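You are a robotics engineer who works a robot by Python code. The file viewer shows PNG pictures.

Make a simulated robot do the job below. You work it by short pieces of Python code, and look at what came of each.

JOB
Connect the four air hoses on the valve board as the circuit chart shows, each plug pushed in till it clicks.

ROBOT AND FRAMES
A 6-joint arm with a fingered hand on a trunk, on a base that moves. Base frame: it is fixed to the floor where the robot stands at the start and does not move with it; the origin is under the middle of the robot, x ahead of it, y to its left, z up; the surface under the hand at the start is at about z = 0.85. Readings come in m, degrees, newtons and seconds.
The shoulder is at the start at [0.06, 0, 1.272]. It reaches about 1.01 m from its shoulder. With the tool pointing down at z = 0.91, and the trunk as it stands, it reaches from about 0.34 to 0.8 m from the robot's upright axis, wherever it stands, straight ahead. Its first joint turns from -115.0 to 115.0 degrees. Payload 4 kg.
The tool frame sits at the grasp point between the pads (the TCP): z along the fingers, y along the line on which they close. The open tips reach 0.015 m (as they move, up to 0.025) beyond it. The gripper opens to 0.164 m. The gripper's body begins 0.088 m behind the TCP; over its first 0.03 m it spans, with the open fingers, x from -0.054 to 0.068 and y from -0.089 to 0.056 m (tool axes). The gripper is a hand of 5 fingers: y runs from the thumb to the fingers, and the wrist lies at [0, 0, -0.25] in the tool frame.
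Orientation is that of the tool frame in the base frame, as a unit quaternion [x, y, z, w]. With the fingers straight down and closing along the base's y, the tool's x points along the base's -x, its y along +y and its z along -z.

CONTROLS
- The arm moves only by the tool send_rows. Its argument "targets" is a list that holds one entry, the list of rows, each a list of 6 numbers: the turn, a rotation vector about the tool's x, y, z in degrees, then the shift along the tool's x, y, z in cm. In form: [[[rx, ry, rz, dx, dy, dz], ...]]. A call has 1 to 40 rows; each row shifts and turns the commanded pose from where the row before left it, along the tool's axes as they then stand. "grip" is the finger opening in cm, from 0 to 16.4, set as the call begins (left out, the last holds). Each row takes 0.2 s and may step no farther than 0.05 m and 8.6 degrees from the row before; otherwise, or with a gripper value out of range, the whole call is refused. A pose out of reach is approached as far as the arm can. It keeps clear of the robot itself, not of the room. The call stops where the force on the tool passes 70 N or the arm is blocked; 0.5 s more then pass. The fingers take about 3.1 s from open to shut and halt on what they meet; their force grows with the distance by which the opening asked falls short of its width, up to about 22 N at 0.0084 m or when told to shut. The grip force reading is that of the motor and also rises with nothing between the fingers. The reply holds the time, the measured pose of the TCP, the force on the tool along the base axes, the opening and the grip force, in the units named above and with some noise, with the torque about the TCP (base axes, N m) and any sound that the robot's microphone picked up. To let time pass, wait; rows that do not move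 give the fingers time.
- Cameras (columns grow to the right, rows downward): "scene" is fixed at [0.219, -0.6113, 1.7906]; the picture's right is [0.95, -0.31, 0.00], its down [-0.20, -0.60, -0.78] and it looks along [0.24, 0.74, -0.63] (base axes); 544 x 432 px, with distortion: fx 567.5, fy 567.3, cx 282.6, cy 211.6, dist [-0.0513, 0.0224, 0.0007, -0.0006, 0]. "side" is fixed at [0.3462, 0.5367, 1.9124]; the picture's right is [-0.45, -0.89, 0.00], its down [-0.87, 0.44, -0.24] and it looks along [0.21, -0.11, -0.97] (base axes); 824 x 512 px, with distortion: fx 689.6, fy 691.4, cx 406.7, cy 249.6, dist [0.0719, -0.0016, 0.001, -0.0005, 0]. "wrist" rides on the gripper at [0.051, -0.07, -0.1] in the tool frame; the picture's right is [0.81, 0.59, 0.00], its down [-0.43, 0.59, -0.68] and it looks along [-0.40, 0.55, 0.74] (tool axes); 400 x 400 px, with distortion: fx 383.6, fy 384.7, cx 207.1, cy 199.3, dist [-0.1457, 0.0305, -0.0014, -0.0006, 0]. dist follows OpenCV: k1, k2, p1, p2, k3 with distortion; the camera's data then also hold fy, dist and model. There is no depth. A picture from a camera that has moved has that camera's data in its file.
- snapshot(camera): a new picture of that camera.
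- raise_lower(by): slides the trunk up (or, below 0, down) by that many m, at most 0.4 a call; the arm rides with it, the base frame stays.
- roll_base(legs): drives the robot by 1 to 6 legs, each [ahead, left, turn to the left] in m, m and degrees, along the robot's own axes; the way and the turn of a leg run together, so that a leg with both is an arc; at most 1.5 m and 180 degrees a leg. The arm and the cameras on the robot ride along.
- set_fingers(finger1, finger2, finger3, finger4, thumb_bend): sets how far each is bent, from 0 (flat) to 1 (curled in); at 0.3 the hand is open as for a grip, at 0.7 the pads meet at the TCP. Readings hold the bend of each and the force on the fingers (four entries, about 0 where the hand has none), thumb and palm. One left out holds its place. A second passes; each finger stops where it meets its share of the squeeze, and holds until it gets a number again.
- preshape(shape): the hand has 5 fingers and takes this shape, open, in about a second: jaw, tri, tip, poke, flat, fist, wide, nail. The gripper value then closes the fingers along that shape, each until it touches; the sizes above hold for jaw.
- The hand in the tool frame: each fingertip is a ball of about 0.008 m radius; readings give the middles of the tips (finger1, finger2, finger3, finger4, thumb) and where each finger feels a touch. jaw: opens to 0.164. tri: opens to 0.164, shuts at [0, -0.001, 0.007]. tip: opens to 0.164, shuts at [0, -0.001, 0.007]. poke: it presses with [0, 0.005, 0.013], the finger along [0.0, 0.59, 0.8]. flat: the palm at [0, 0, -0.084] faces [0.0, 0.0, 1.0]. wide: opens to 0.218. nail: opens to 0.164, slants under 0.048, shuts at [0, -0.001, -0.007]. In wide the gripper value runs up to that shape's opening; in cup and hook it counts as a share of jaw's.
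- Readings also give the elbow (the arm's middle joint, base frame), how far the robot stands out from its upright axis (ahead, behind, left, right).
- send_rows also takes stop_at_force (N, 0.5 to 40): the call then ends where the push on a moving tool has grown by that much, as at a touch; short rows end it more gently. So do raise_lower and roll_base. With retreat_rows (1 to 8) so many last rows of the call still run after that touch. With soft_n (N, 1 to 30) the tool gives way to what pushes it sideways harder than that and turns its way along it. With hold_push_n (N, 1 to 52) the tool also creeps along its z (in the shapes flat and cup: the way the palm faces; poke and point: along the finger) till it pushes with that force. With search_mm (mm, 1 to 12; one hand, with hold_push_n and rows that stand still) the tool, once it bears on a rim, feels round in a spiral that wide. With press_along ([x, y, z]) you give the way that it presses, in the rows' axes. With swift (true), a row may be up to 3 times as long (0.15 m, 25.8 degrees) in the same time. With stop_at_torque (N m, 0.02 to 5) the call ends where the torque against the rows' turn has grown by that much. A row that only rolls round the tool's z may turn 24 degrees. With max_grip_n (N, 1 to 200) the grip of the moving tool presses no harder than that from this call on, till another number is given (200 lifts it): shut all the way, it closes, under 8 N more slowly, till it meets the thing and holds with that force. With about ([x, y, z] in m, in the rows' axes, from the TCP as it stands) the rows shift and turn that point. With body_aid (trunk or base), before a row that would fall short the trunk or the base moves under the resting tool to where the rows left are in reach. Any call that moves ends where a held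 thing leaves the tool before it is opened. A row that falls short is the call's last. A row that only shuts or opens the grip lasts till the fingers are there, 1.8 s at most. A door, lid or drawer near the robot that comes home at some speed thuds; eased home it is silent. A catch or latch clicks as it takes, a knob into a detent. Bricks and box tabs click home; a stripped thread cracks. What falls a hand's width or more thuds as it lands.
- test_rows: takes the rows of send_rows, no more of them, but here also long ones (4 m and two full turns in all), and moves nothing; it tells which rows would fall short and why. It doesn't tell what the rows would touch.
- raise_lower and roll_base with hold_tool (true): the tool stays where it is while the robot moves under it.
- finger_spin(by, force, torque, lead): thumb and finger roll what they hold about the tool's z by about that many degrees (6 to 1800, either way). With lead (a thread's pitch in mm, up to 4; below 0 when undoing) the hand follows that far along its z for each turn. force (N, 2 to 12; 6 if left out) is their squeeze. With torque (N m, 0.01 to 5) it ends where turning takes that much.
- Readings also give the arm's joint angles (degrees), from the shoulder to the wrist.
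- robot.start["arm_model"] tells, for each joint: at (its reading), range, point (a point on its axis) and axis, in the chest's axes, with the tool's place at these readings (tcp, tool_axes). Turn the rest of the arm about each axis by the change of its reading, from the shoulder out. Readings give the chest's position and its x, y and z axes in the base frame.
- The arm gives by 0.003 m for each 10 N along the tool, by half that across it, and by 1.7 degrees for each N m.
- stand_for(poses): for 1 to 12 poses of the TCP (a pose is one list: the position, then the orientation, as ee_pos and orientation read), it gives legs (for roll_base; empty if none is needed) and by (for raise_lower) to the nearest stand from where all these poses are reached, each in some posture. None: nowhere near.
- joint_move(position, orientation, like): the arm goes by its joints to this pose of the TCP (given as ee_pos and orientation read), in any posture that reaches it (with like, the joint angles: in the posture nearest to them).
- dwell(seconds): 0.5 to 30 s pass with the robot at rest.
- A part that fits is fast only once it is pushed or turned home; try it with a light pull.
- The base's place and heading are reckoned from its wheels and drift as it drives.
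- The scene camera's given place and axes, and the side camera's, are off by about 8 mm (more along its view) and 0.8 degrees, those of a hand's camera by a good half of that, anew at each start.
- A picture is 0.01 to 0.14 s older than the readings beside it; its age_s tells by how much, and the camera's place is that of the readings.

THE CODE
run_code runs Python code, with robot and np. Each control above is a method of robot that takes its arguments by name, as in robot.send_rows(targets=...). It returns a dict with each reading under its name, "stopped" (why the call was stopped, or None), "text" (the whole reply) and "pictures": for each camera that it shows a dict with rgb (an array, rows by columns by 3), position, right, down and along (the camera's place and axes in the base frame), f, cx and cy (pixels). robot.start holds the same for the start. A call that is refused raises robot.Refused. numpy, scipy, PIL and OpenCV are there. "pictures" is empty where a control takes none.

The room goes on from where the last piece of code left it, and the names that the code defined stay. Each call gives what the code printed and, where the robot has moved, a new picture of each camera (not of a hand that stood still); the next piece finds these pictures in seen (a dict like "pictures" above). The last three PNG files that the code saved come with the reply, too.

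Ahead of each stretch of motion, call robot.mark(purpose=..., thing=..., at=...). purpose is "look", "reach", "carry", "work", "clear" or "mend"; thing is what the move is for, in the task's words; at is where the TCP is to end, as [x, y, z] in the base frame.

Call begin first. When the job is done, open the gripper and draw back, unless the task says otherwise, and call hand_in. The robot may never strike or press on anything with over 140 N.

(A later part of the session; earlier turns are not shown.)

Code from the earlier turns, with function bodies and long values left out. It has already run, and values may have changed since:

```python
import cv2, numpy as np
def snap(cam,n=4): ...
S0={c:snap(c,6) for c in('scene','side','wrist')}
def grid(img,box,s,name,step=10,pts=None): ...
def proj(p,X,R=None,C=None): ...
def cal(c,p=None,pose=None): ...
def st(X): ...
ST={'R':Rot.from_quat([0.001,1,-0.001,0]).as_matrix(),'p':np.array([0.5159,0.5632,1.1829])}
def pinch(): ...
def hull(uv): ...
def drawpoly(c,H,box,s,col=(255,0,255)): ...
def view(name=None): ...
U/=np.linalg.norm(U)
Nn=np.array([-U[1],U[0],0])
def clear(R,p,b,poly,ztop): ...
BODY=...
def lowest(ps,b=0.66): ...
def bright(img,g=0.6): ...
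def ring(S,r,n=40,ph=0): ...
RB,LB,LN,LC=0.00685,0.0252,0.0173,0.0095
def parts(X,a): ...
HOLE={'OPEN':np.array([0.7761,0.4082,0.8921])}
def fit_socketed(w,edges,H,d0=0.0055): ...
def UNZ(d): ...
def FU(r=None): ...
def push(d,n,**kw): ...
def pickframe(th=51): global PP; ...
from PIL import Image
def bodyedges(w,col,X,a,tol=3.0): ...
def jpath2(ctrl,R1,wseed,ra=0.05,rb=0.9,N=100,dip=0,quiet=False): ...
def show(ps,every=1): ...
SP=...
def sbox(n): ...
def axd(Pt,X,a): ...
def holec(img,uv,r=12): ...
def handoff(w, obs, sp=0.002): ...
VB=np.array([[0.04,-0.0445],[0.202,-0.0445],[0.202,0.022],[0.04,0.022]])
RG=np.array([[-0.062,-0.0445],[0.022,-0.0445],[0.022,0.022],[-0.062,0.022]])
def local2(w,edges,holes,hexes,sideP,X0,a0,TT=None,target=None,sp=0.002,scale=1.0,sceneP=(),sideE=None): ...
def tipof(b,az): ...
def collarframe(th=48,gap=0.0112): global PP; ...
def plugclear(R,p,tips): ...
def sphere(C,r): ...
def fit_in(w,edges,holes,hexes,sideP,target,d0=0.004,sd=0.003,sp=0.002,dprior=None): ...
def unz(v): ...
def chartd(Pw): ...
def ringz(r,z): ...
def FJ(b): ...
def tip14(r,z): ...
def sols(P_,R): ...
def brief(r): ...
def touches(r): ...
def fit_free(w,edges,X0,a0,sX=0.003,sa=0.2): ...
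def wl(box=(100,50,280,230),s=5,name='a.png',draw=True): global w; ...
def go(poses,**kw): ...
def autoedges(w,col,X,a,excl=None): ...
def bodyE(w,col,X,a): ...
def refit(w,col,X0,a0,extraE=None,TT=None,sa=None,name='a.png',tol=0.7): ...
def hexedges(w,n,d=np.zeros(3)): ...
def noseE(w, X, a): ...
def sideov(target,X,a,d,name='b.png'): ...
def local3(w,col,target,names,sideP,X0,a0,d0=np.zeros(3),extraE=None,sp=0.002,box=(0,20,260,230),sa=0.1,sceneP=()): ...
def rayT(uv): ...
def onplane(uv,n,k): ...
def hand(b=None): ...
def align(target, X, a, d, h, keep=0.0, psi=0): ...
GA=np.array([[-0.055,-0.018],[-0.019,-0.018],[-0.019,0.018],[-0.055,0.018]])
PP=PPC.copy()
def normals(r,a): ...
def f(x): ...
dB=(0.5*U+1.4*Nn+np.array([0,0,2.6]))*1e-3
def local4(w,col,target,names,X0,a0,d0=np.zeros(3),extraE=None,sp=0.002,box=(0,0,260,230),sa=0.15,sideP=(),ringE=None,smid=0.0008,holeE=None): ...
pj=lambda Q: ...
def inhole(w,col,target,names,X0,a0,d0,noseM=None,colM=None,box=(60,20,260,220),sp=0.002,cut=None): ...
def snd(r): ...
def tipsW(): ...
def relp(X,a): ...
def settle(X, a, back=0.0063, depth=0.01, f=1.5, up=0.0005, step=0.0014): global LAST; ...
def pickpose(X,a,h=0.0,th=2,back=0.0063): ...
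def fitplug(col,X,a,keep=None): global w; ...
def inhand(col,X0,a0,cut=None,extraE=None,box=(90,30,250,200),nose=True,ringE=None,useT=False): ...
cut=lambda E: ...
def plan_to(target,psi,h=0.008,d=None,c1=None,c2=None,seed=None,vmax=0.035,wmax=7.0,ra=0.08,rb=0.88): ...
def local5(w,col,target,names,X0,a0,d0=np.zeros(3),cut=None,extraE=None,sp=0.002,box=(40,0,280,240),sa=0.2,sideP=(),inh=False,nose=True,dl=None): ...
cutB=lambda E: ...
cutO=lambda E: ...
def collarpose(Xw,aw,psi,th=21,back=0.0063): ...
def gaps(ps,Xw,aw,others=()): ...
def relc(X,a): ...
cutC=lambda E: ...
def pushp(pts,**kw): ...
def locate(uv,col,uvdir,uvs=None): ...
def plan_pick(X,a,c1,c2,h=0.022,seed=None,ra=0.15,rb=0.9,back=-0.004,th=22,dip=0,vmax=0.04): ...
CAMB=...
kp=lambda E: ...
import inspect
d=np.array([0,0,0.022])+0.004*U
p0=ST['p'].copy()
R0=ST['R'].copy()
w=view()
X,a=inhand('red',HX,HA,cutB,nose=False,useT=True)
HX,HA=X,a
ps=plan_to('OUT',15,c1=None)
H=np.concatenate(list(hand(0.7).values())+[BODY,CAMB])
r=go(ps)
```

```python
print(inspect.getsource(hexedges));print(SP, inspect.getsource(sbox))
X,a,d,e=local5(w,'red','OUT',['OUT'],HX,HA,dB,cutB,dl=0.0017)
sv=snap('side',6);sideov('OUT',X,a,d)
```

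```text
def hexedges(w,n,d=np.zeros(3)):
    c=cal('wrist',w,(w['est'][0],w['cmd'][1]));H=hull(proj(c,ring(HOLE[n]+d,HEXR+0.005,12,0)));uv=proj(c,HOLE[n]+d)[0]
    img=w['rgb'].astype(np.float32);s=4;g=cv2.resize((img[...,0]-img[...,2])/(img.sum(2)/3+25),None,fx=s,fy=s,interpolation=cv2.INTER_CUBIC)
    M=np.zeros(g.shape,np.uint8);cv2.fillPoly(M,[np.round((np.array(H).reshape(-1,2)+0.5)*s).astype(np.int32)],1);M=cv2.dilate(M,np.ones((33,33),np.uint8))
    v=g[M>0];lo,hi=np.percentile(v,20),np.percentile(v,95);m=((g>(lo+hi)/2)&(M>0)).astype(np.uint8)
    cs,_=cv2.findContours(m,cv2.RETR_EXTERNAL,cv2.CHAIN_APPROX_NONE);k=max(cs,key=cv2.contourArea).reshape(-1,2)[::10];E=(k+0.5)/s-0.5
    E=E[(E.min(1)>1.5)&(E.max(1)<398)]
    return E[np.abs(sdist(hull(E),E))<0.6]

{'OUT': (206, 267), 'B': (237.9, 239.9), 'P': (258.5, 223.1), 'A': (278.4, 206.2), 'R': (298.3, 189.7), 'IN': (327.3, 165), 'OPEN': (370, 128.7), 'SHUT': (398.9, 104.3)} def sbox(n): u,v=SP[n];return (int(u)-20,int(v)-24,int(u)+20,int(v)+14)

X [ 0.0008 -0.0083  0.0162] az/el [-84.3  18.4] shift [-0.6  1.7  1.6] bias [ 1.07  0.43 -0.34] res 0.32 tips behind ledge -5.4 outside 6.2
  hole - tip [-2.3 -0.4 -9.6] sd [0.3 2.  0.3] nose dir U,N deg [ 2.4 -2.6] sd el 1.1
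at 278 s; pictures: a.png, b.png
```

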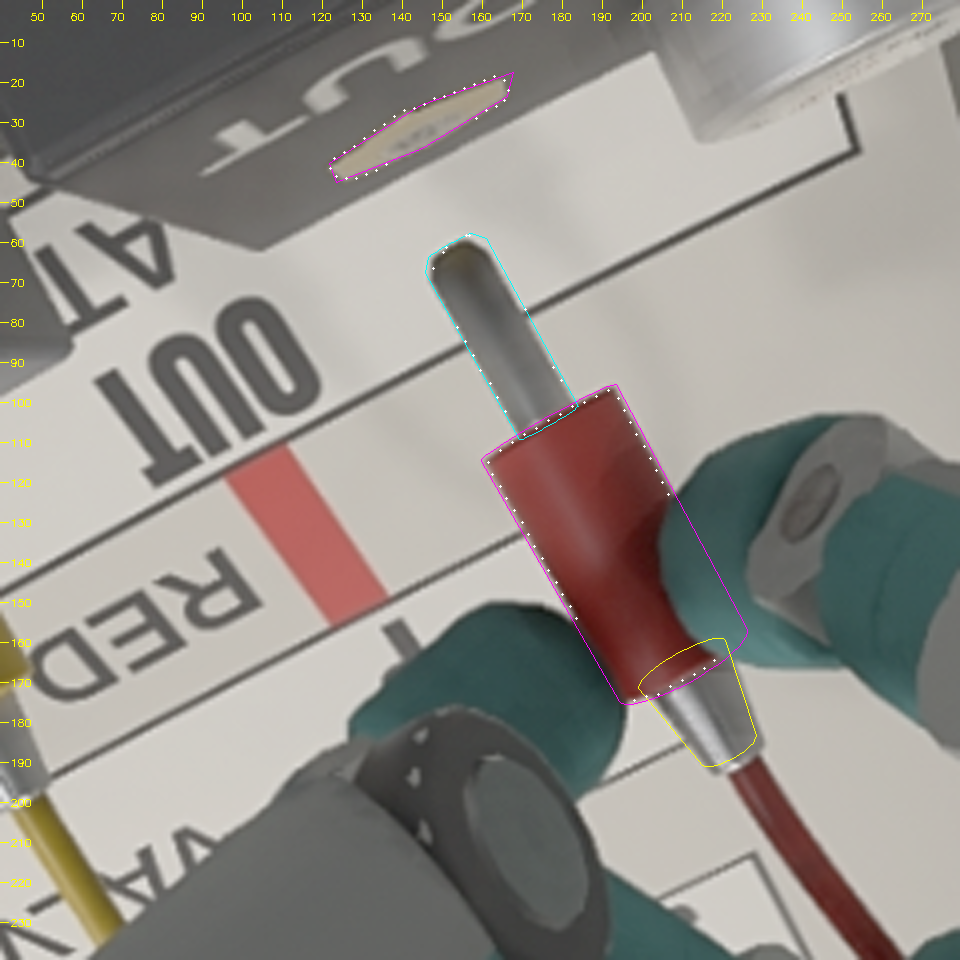

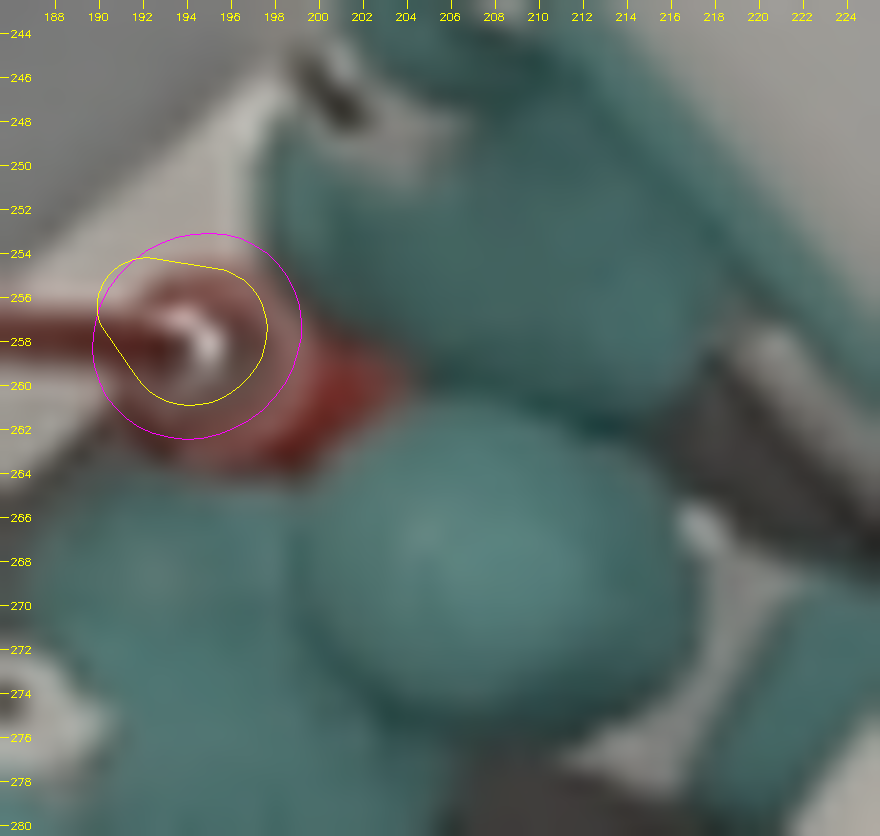

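```python
img=S0['side']['rgb']
def hexc(img,uv,r=9):
    s=8;x0,y0=int(uv[0])-r,int(uv[1])-r;c=img[y0:y0+2*r+1,x0:x0+2*r+1].astype(np.float32)
    g=cv2.resize(c[...,0]+c[...,1]-c[...,2],None,fx=s,fy=s,interpolation=cv2.INTER_CUBIC);th=(np.percentile(g,20)+np.percentile(g,93))/2
    cs,_=cv2.findContours((g>th).astype(np.uint8),cv2.RETR_EXTERNAL,cv2.CHAIN_APPROX_NONE);k=cv2.convexHull(max(cs,key=cv2.contourArea));M=cv2.moments(k)
    return np.array([M['m10']/M['m00'],M['m01']/M['m00']])/s+0.5/s-0.5+[x0,y0],np.sqrt(M['m00'])/s
sdc=cal('side')
for n in SP: print(n,SP[n],[np.round(q,2) for q in hexc(img,SP[n])],proj(sdc,HOLE[n])[0].round(2))
grid(bright(img,0.7),sbox('OUT'),22,'a.png',2);
```

```text
OUT (206, 267) [array([206.04, 267.02]), np.float64(10.1)] [206.39 267.04]
B (237.9, 239.9) [array([238.24, 240.17]), np.float64(9.91)] [238.46 240.14]
P (258.5, 223.1) [array([258.49, 223.09]), np.float64(9.76)] [258.79 223.04]
A (278.4, 206.2) [array([278.48, 206.23]), np.float64(9.7)] [278.81 206.15]
R (298.3, 189.7) [array([298.31, 189.68]), np.float64(9.63)] [298.59 189.51]
IN (327.3, 165) [array([327.35, 164.98]), np.float64(9.57)] [327.68 164.87]
OPEN (370, 128.7) [array([370.1 , 128.87]), np.float64(9.41)] [370.47 128.54]
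SHUT (398.9, 104.3) [array([398.95, 104.38]), np.float64(9.26)] [399.23 104.14]
at 278 s; pictures: a.png
```

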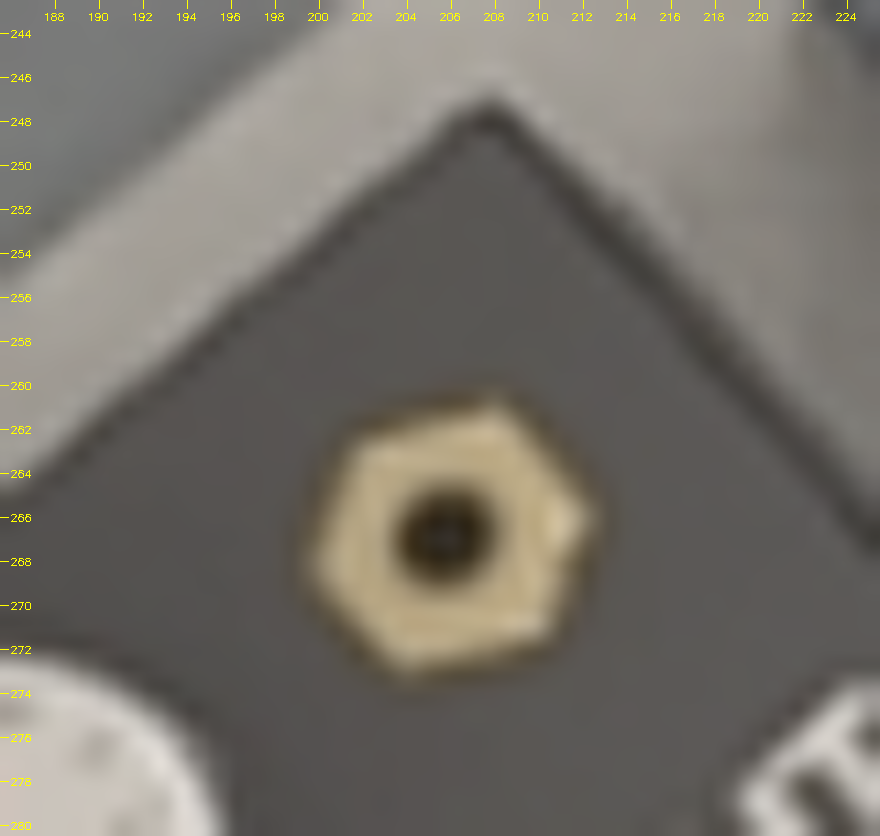

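```python
X,a,d,e=local5(w,'red','OUT',['OUT'],HX,HA,dB,cutB,dl=0.0017,sideP=[(-LB/2,np.array([195.4,259.0]),0.35)])
sideov('OUT',X,a,d)
```

```text
X [ 0.0008 -0.0084  0.016 ] az/el [-84.4  18.7] shift [-0.5  3.8  1.2] bias [ 1.08  0.46 -0.42] res 0.33 tips behind ledge -5.4 outside 5.9
  hole - tip [-2.2  1.7 -9.9] sd [0.2 1.  0.2] nose dir U,N deg [ 2.4 -2.3] sd el 1.1
at 278 s; pictures: a.png, b.png
```

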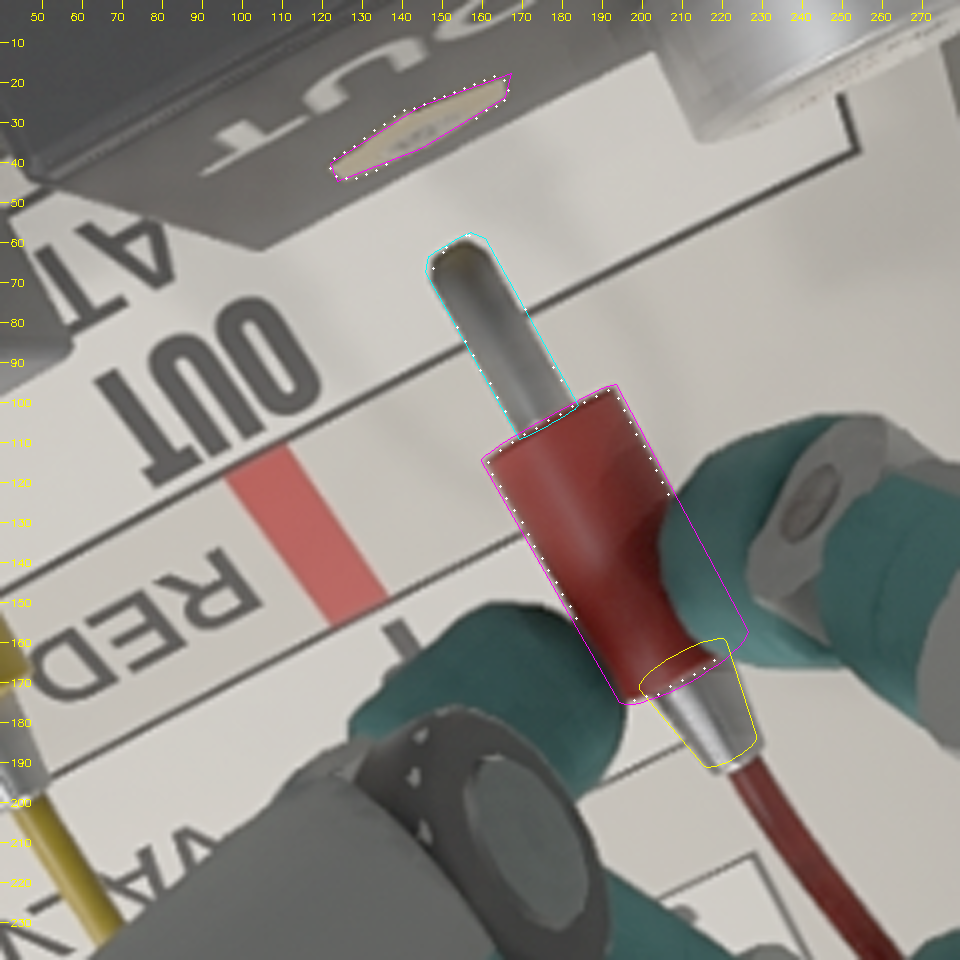

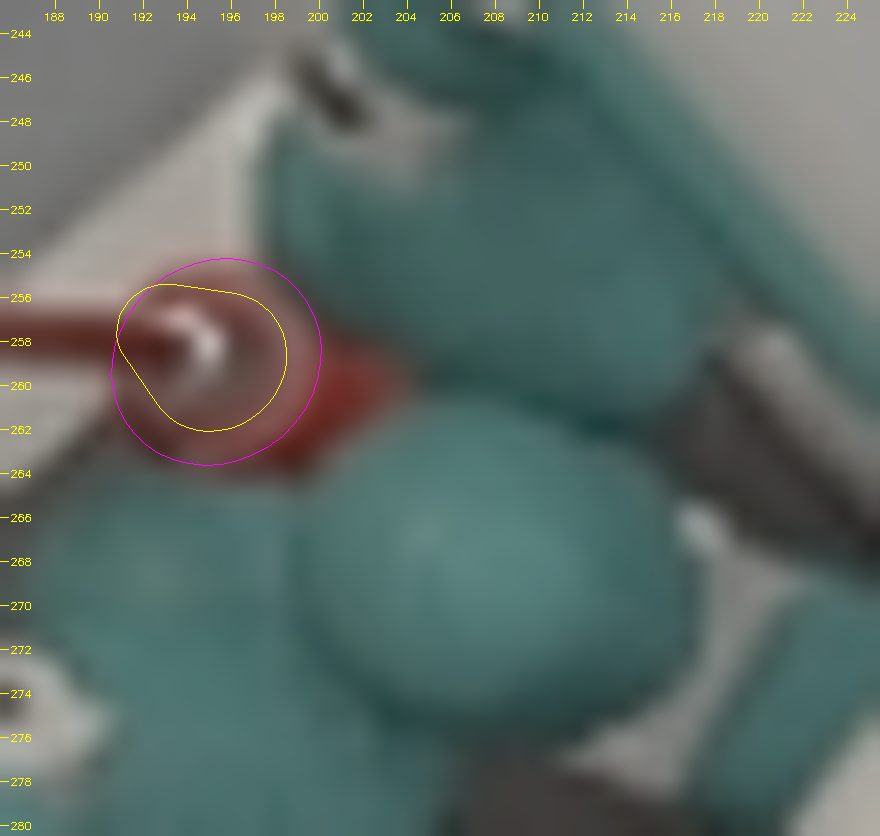

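```python
HX,HA,dO=X,a,d
ps=align('OUT',HX,HA,dO,0.002,psi=15)
robot.mark(purpose='carry',thing='second red plug to regulator OUT',at=ps[-1][1].tolist())
r=go(ps);normals(r,HA)
w=view();sv=snap('side',6)
X,a,d,e=local5(w,'red','OUT',['OUT'],HX,HA,dO,cutB,dl=0.0025,sp=0.001)
sideov('OUT',X,a,d)
```

```text
{'t': 279.3, 'ee_pos': [0.6737, 0.7192, 0.9402], 'ft_force': [1.0, 0.4, 0.0], 'ft_torque': [0.0, 0.0, 0.01], 'grasp_force': 2.4, 'finger forces': [2.4, 0.0, 0.1, 2.6, 0.0, 0.0], 'joint angles': [-45.5, 65.0, 0.0, 94.3, 17.1, -51.4, -11.7]}
  bend [0.67, 0.76, 0.75, 0.66, 1.0] tips [0.0127, -0.0041, 0.0074] [-0.0123, -0.0029, 0.0088] [('touch', [[0.0061, -0.0029, 0.0102], None, None, [-0.006, -0.0022, 0.011], None])]
read-cmd mm [-1.9 -0.3  1.9] deg [-0.04  0.22  0.13]
  f1 force 2.4 touch-tip (a,b,c) mm [-0.8  3.2  6.5]
  f4 force 2.6 touch-tip (a,b,c) mm [ 0.6  2.1 -6.3]
X [ 0.0006 -0.0081  0.0167] az/el [-85.   18.4] shift [-0.4  3.7  1.1] bias [ 0.93  0.59 -0.71] res 0.39 tips behind ledge -5.5 outside 6.7
  hole - tip [-0.2 -0.7 -2.2] sd [0.5 1.3 0.1] nose dir U,N deg [ 0.6 -0.2] sd el 1.1
at 279 s; pictures: scene, wrist, side, a.png, b.png
```

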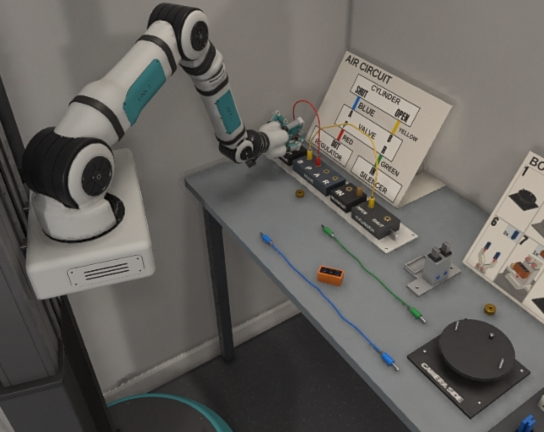

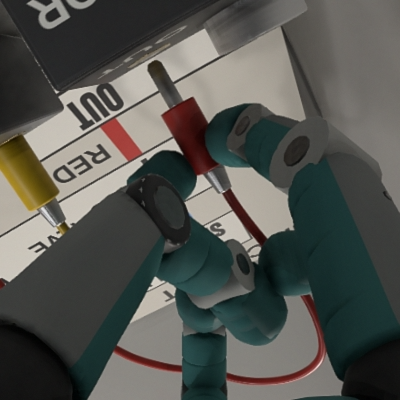

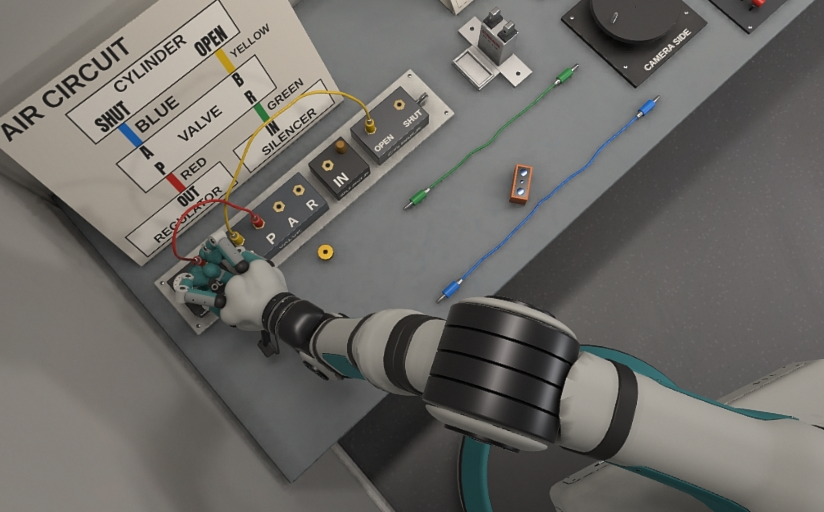

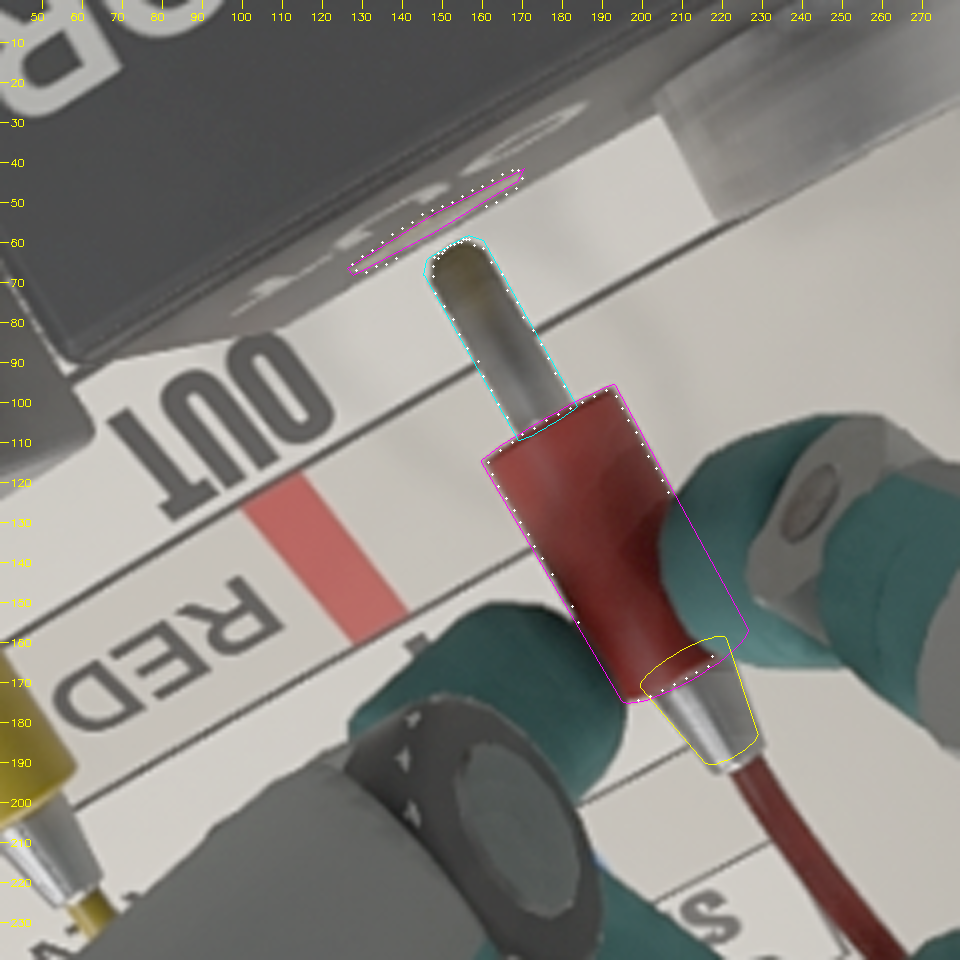

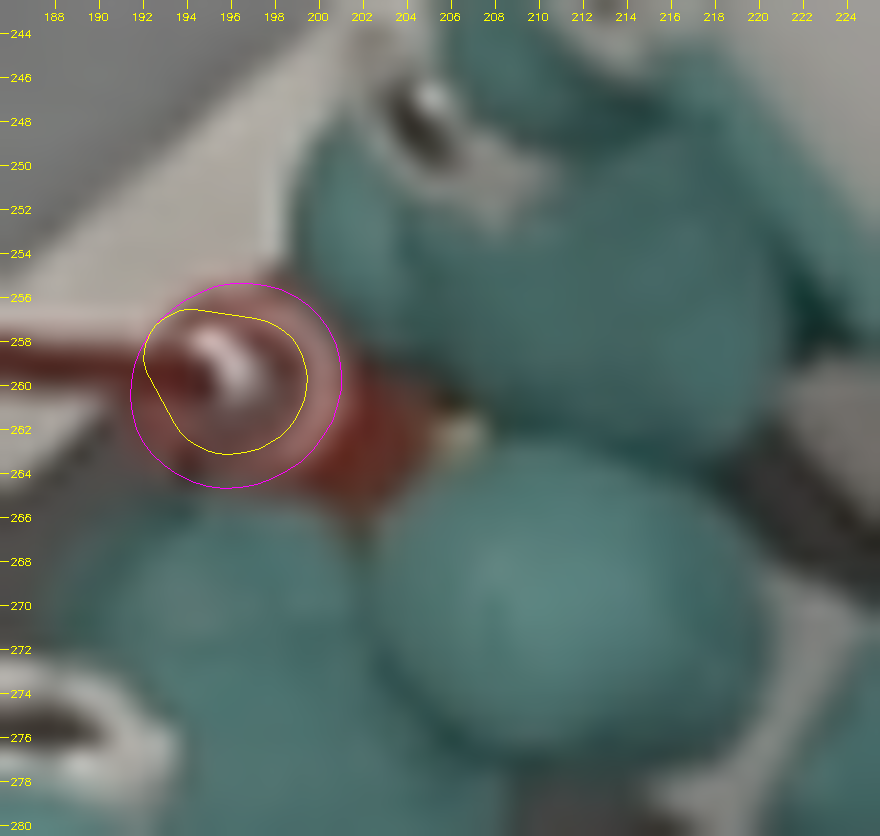

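```python
HX,HA,dO=X,a,d
robot.mark(purpose='work',thing='second red plug into OUT',at=(ST['p']+[0,0,-0.0061]).tolist())
r=pushp([(-0.2,-0.5,-1.5),(-0.2,-0.6,-3.2),(-0.2,-0.6,-4.8),(-0.2,-0.6,-6.1)])
w=view();sv=snap('side',6)
X,a,d,e=local5(w,'red','OUT',[],HX,HA,dO,cutB,dl=0.0025,sp=0.0005,nose=False)
sideov('OUT',X,a,d)
```

```text
{'t': 280.6, 'ee_pos': [0.6748, 0.72, 0.9352], 'ft_force': [-1.5, -0.7, 2.0], 'mean force': [-0.47, -0.21, 2.65], 'ft_torque': [0.0, -0.01, -0.02], 'grasp_force': 2.8, 'finger forces': [2.5, 0.0, 0.1, 2.7, 0.0, 0.0], 'joint angles': [-45.5, 65.9, 0.0, 93.5, 17.0, -51.6, -11.7]}
  bend [0.67, 0.76, 0.75, 0.67, 1.0] tips [0.0118, -0.0026, 0.0078] [-0.0122, -0.002, 0.0088] [('touch', [[0.0058, -0.0014, 0.0093], None, None, [-0.0066, -0.0012, 0.0104], None])]
read-cmd mm [-0.1  0.5  3. ] deg [ 0.02 -0.02  0.01]
F (U,N,z) [ 0.1 -0.5  2.6] []
  f1 force 2.5 touch-tip (a,b,c) mm [-1.2  2.   5.9]
  f4 force 2.7 touch-tip (a,b,c) mm [ 0.2  1.6 -5.6]
X [ 0.0006 -0.0056  0.0153] az/el [-86.9  21.1] shift [-0.4  3.7  1.1] bias [1.05 0.3  0.  ] res 0.22 tips behind ledge -7.0 outside 5.3
  hole - tip [-0.4 -1.2  0.9] sd [0.6 1.7 0.5] nose dir U,N deg [1.6 2.9] sd el 2.4
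at 281 s; pictures: scene, wrist, side, a.png, b.png
```

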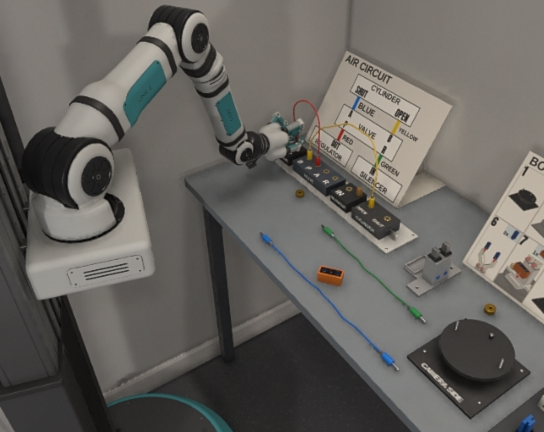

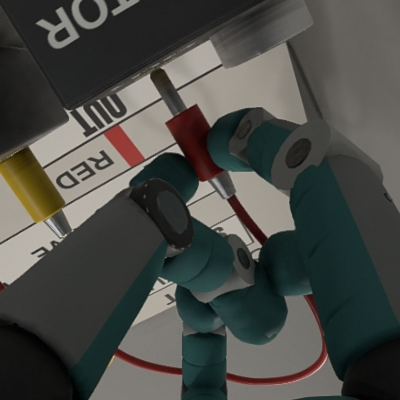

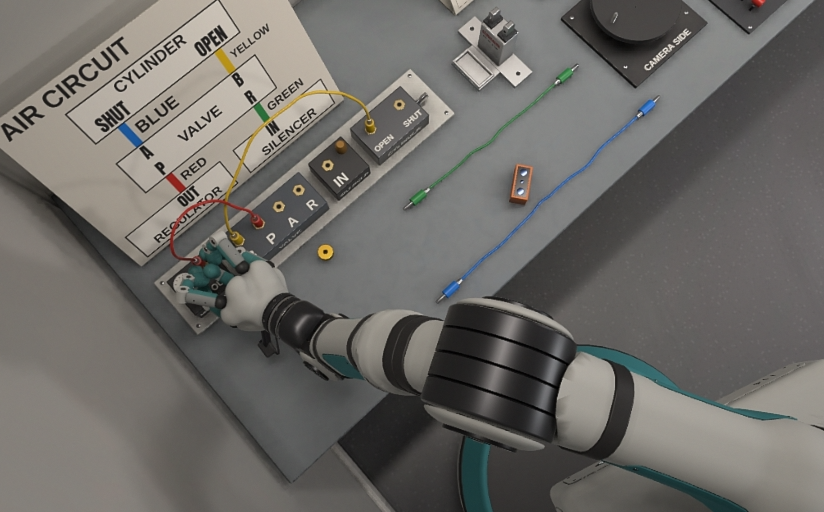

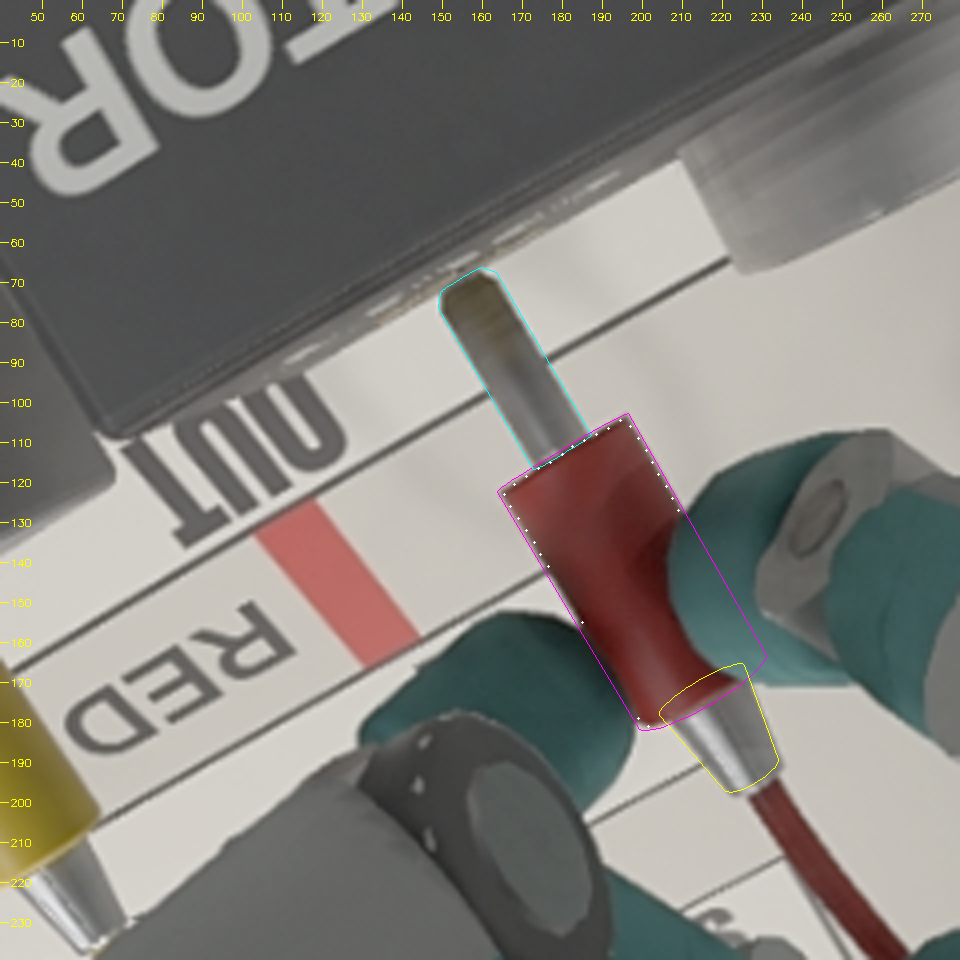

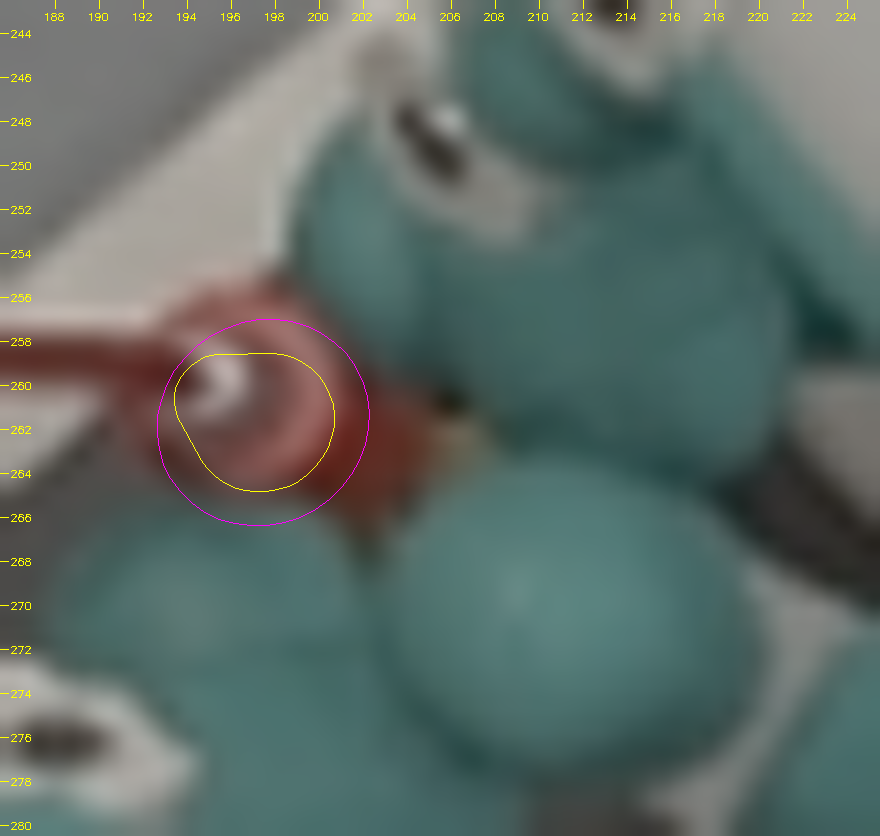

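```python
sc=snap('scene',16);sv=snap('side',16);scc=cal('scene')
uv=proj(scc,HOLE['OUT'])[0];print(uv)
box=(int(uv[0])-20,int(uv[1])-26,int(uv[0])+20,int(uv[1])+12)
A=grid(bright(sc['rgb'],0.7),box,20,None,2);B=grid(bright(S0['scene']['rgb'],0.7),box,20,None,2)
Image.fromarray(np.hstack([A,B])).save('a.png')
box=(188,250,214,274);g=sv['rgb'].astype(float).mean(2);g=np.clip((g-10)*1.9,0,255).astype(np.uint8)
A=grid(bright(sv['rgb'],0.6),box,32,None,2);B=grid(np.dstack([g]*3),box,32,None,2)
Image.fromarray(np.hstack([A,B])).save('b.png')
w=view()
grid(bright(w['rgb'],0.6),(120,45,200,130),12,'c.png',10);
```

```text
[296.5025 148.3329]
at 281 s; pictures: a.png, b.png, c.png
```

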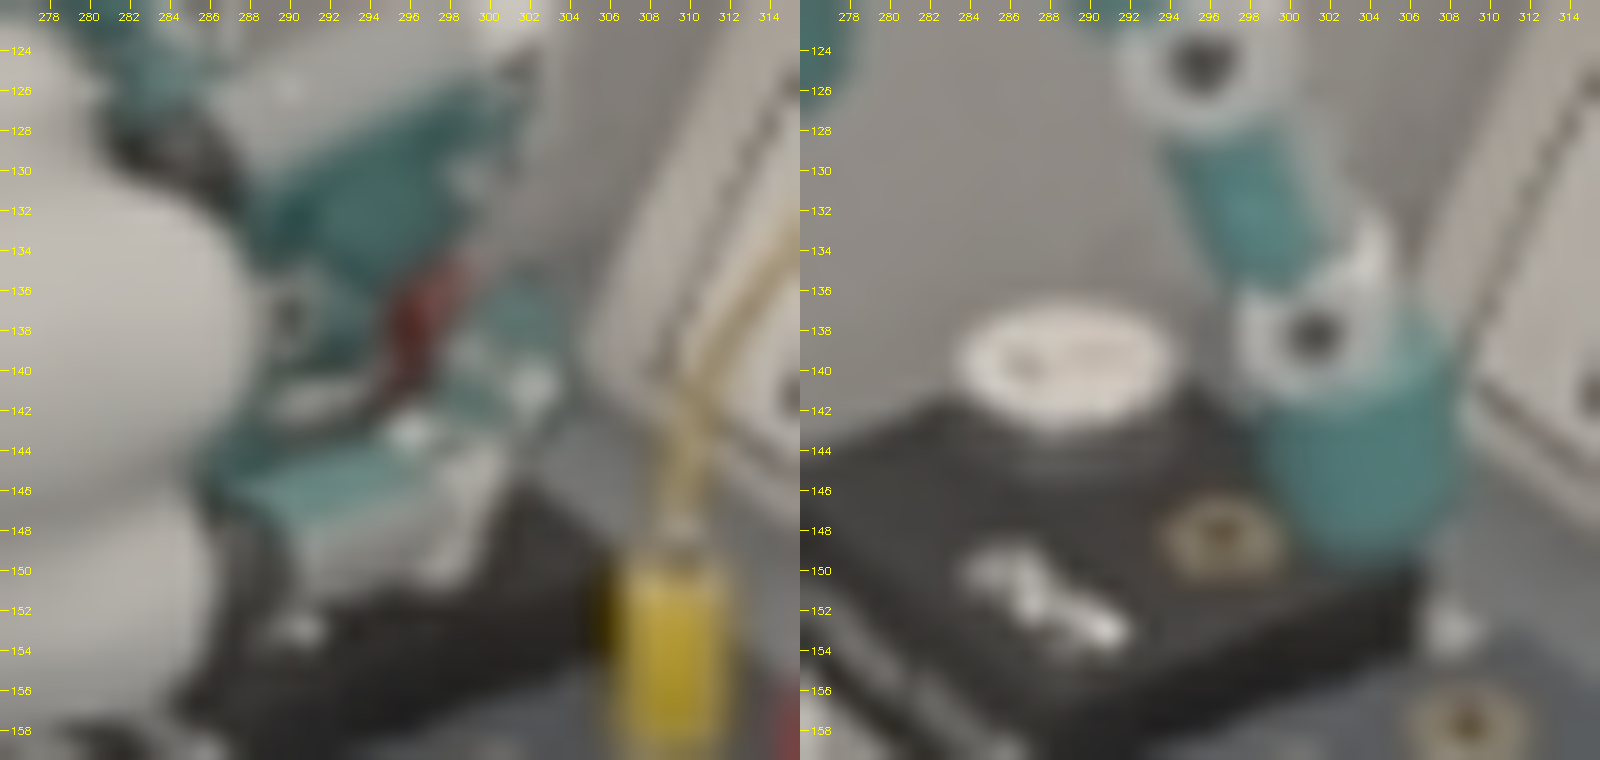

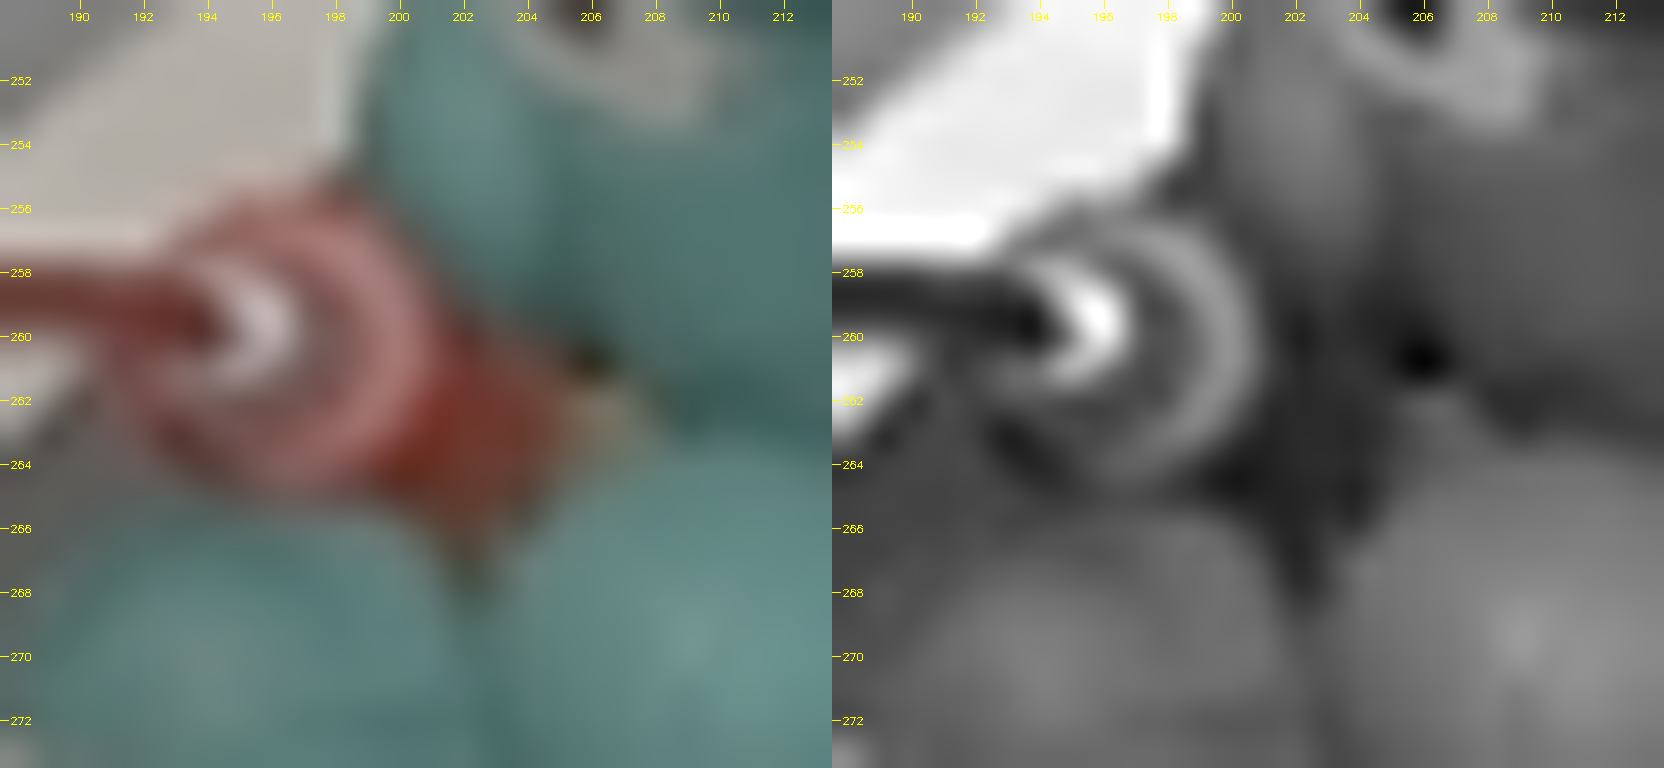

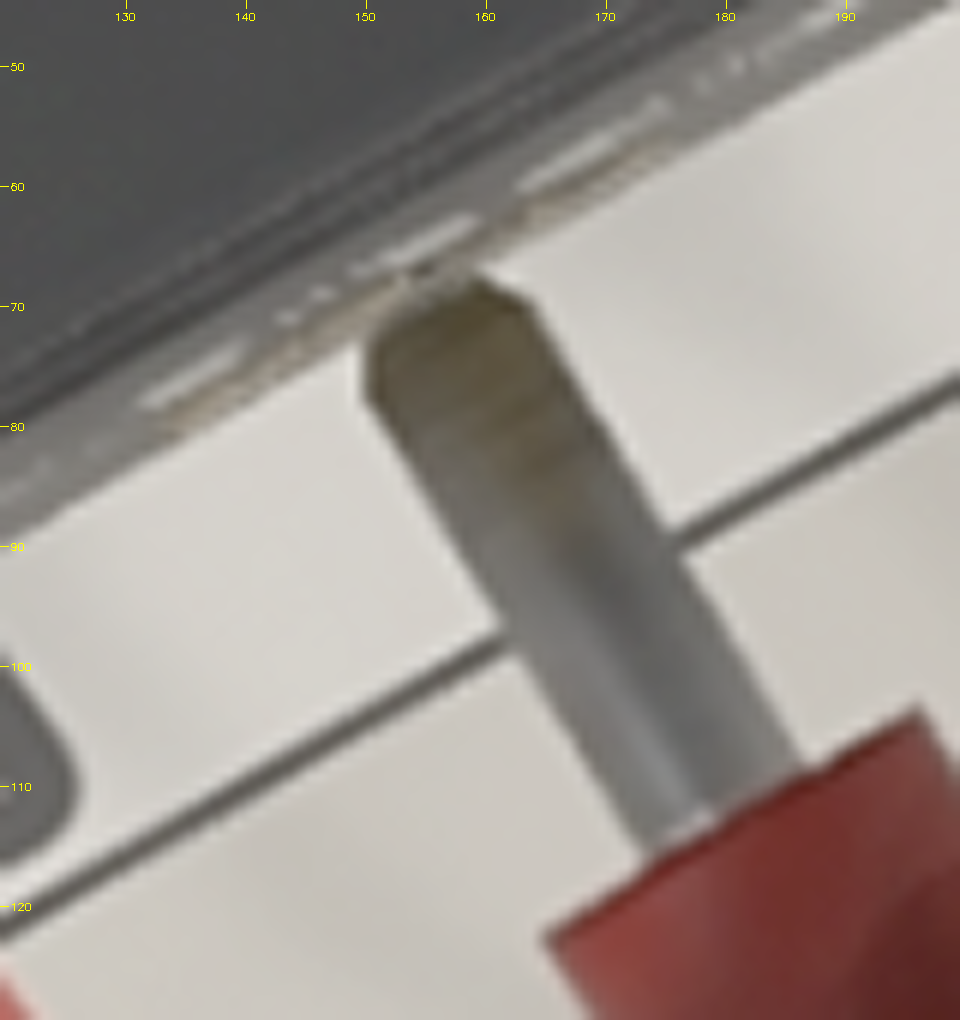

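```python
def ov(n,z0,box,s=32,dN=0,dNr=0):
    off=np.array(SP[n])-proj(sdc,HOLE[n])[0];im=grid(bright(sv['rgb'],0.6),box,s,None,2)
    for z,c,dd in((z0,(0,255,255),dN),(z0+LB,(255,0,255),dNr)):
        drawpoly(im,hull(proj(sdc,ring(HOLE[n]+[0,0,z]+dd*Nn,RB,24,0))+off),box,s,c);print(n,(proj(sdc,HOLE[n]+[0,0,z]+dd*Nn)+off).round(2))
    return im
A=ov('OUT',LN,(188,250,214,274));B=ov('P',0,(244,208,270,232))
Image.fromarray(np.hstack([A,B])).save('b.png')
print((proj(sdc,HOLE['OUT']+0.001*Nn)-proj(sdc,HOLE['OUT'])),(proj(sdc,HOLE['OUT']+0.001*U)-proj(sdc,HOLE['OUT'])))
X,a,d,e=local5(w,'red','OUT',[],HX,HA,dO,cutB,dl=0.0025,sp=0.002,sideP=[(-LB/2,np.array([196.3,260.1]),0.35)])
```

```text
OUT [[202.52 264.49]]
OUT [[197.23 260.67]]
P [[258.5 223.1]]
P [[254.73 218.42]]
[[-0.417  -0.4806]] [[ 0.5287 -0.4416]]
X [ 0.001  -0.0062  0.0146] az/el [-87.7  23.1] shift [-0.8 -0.1 -0.2] bias [1.28 0.23 0.  ] res 0.64 tips behind ledge -6.5 outside 4.2
  hole - tip [-0.9 -5.1 -0. ] sd [0.6 2.3 2.1] nose dir U,N deg [1.8 5. ] sd el 2.7
at 281 s; pictures: b.png, a.png
```

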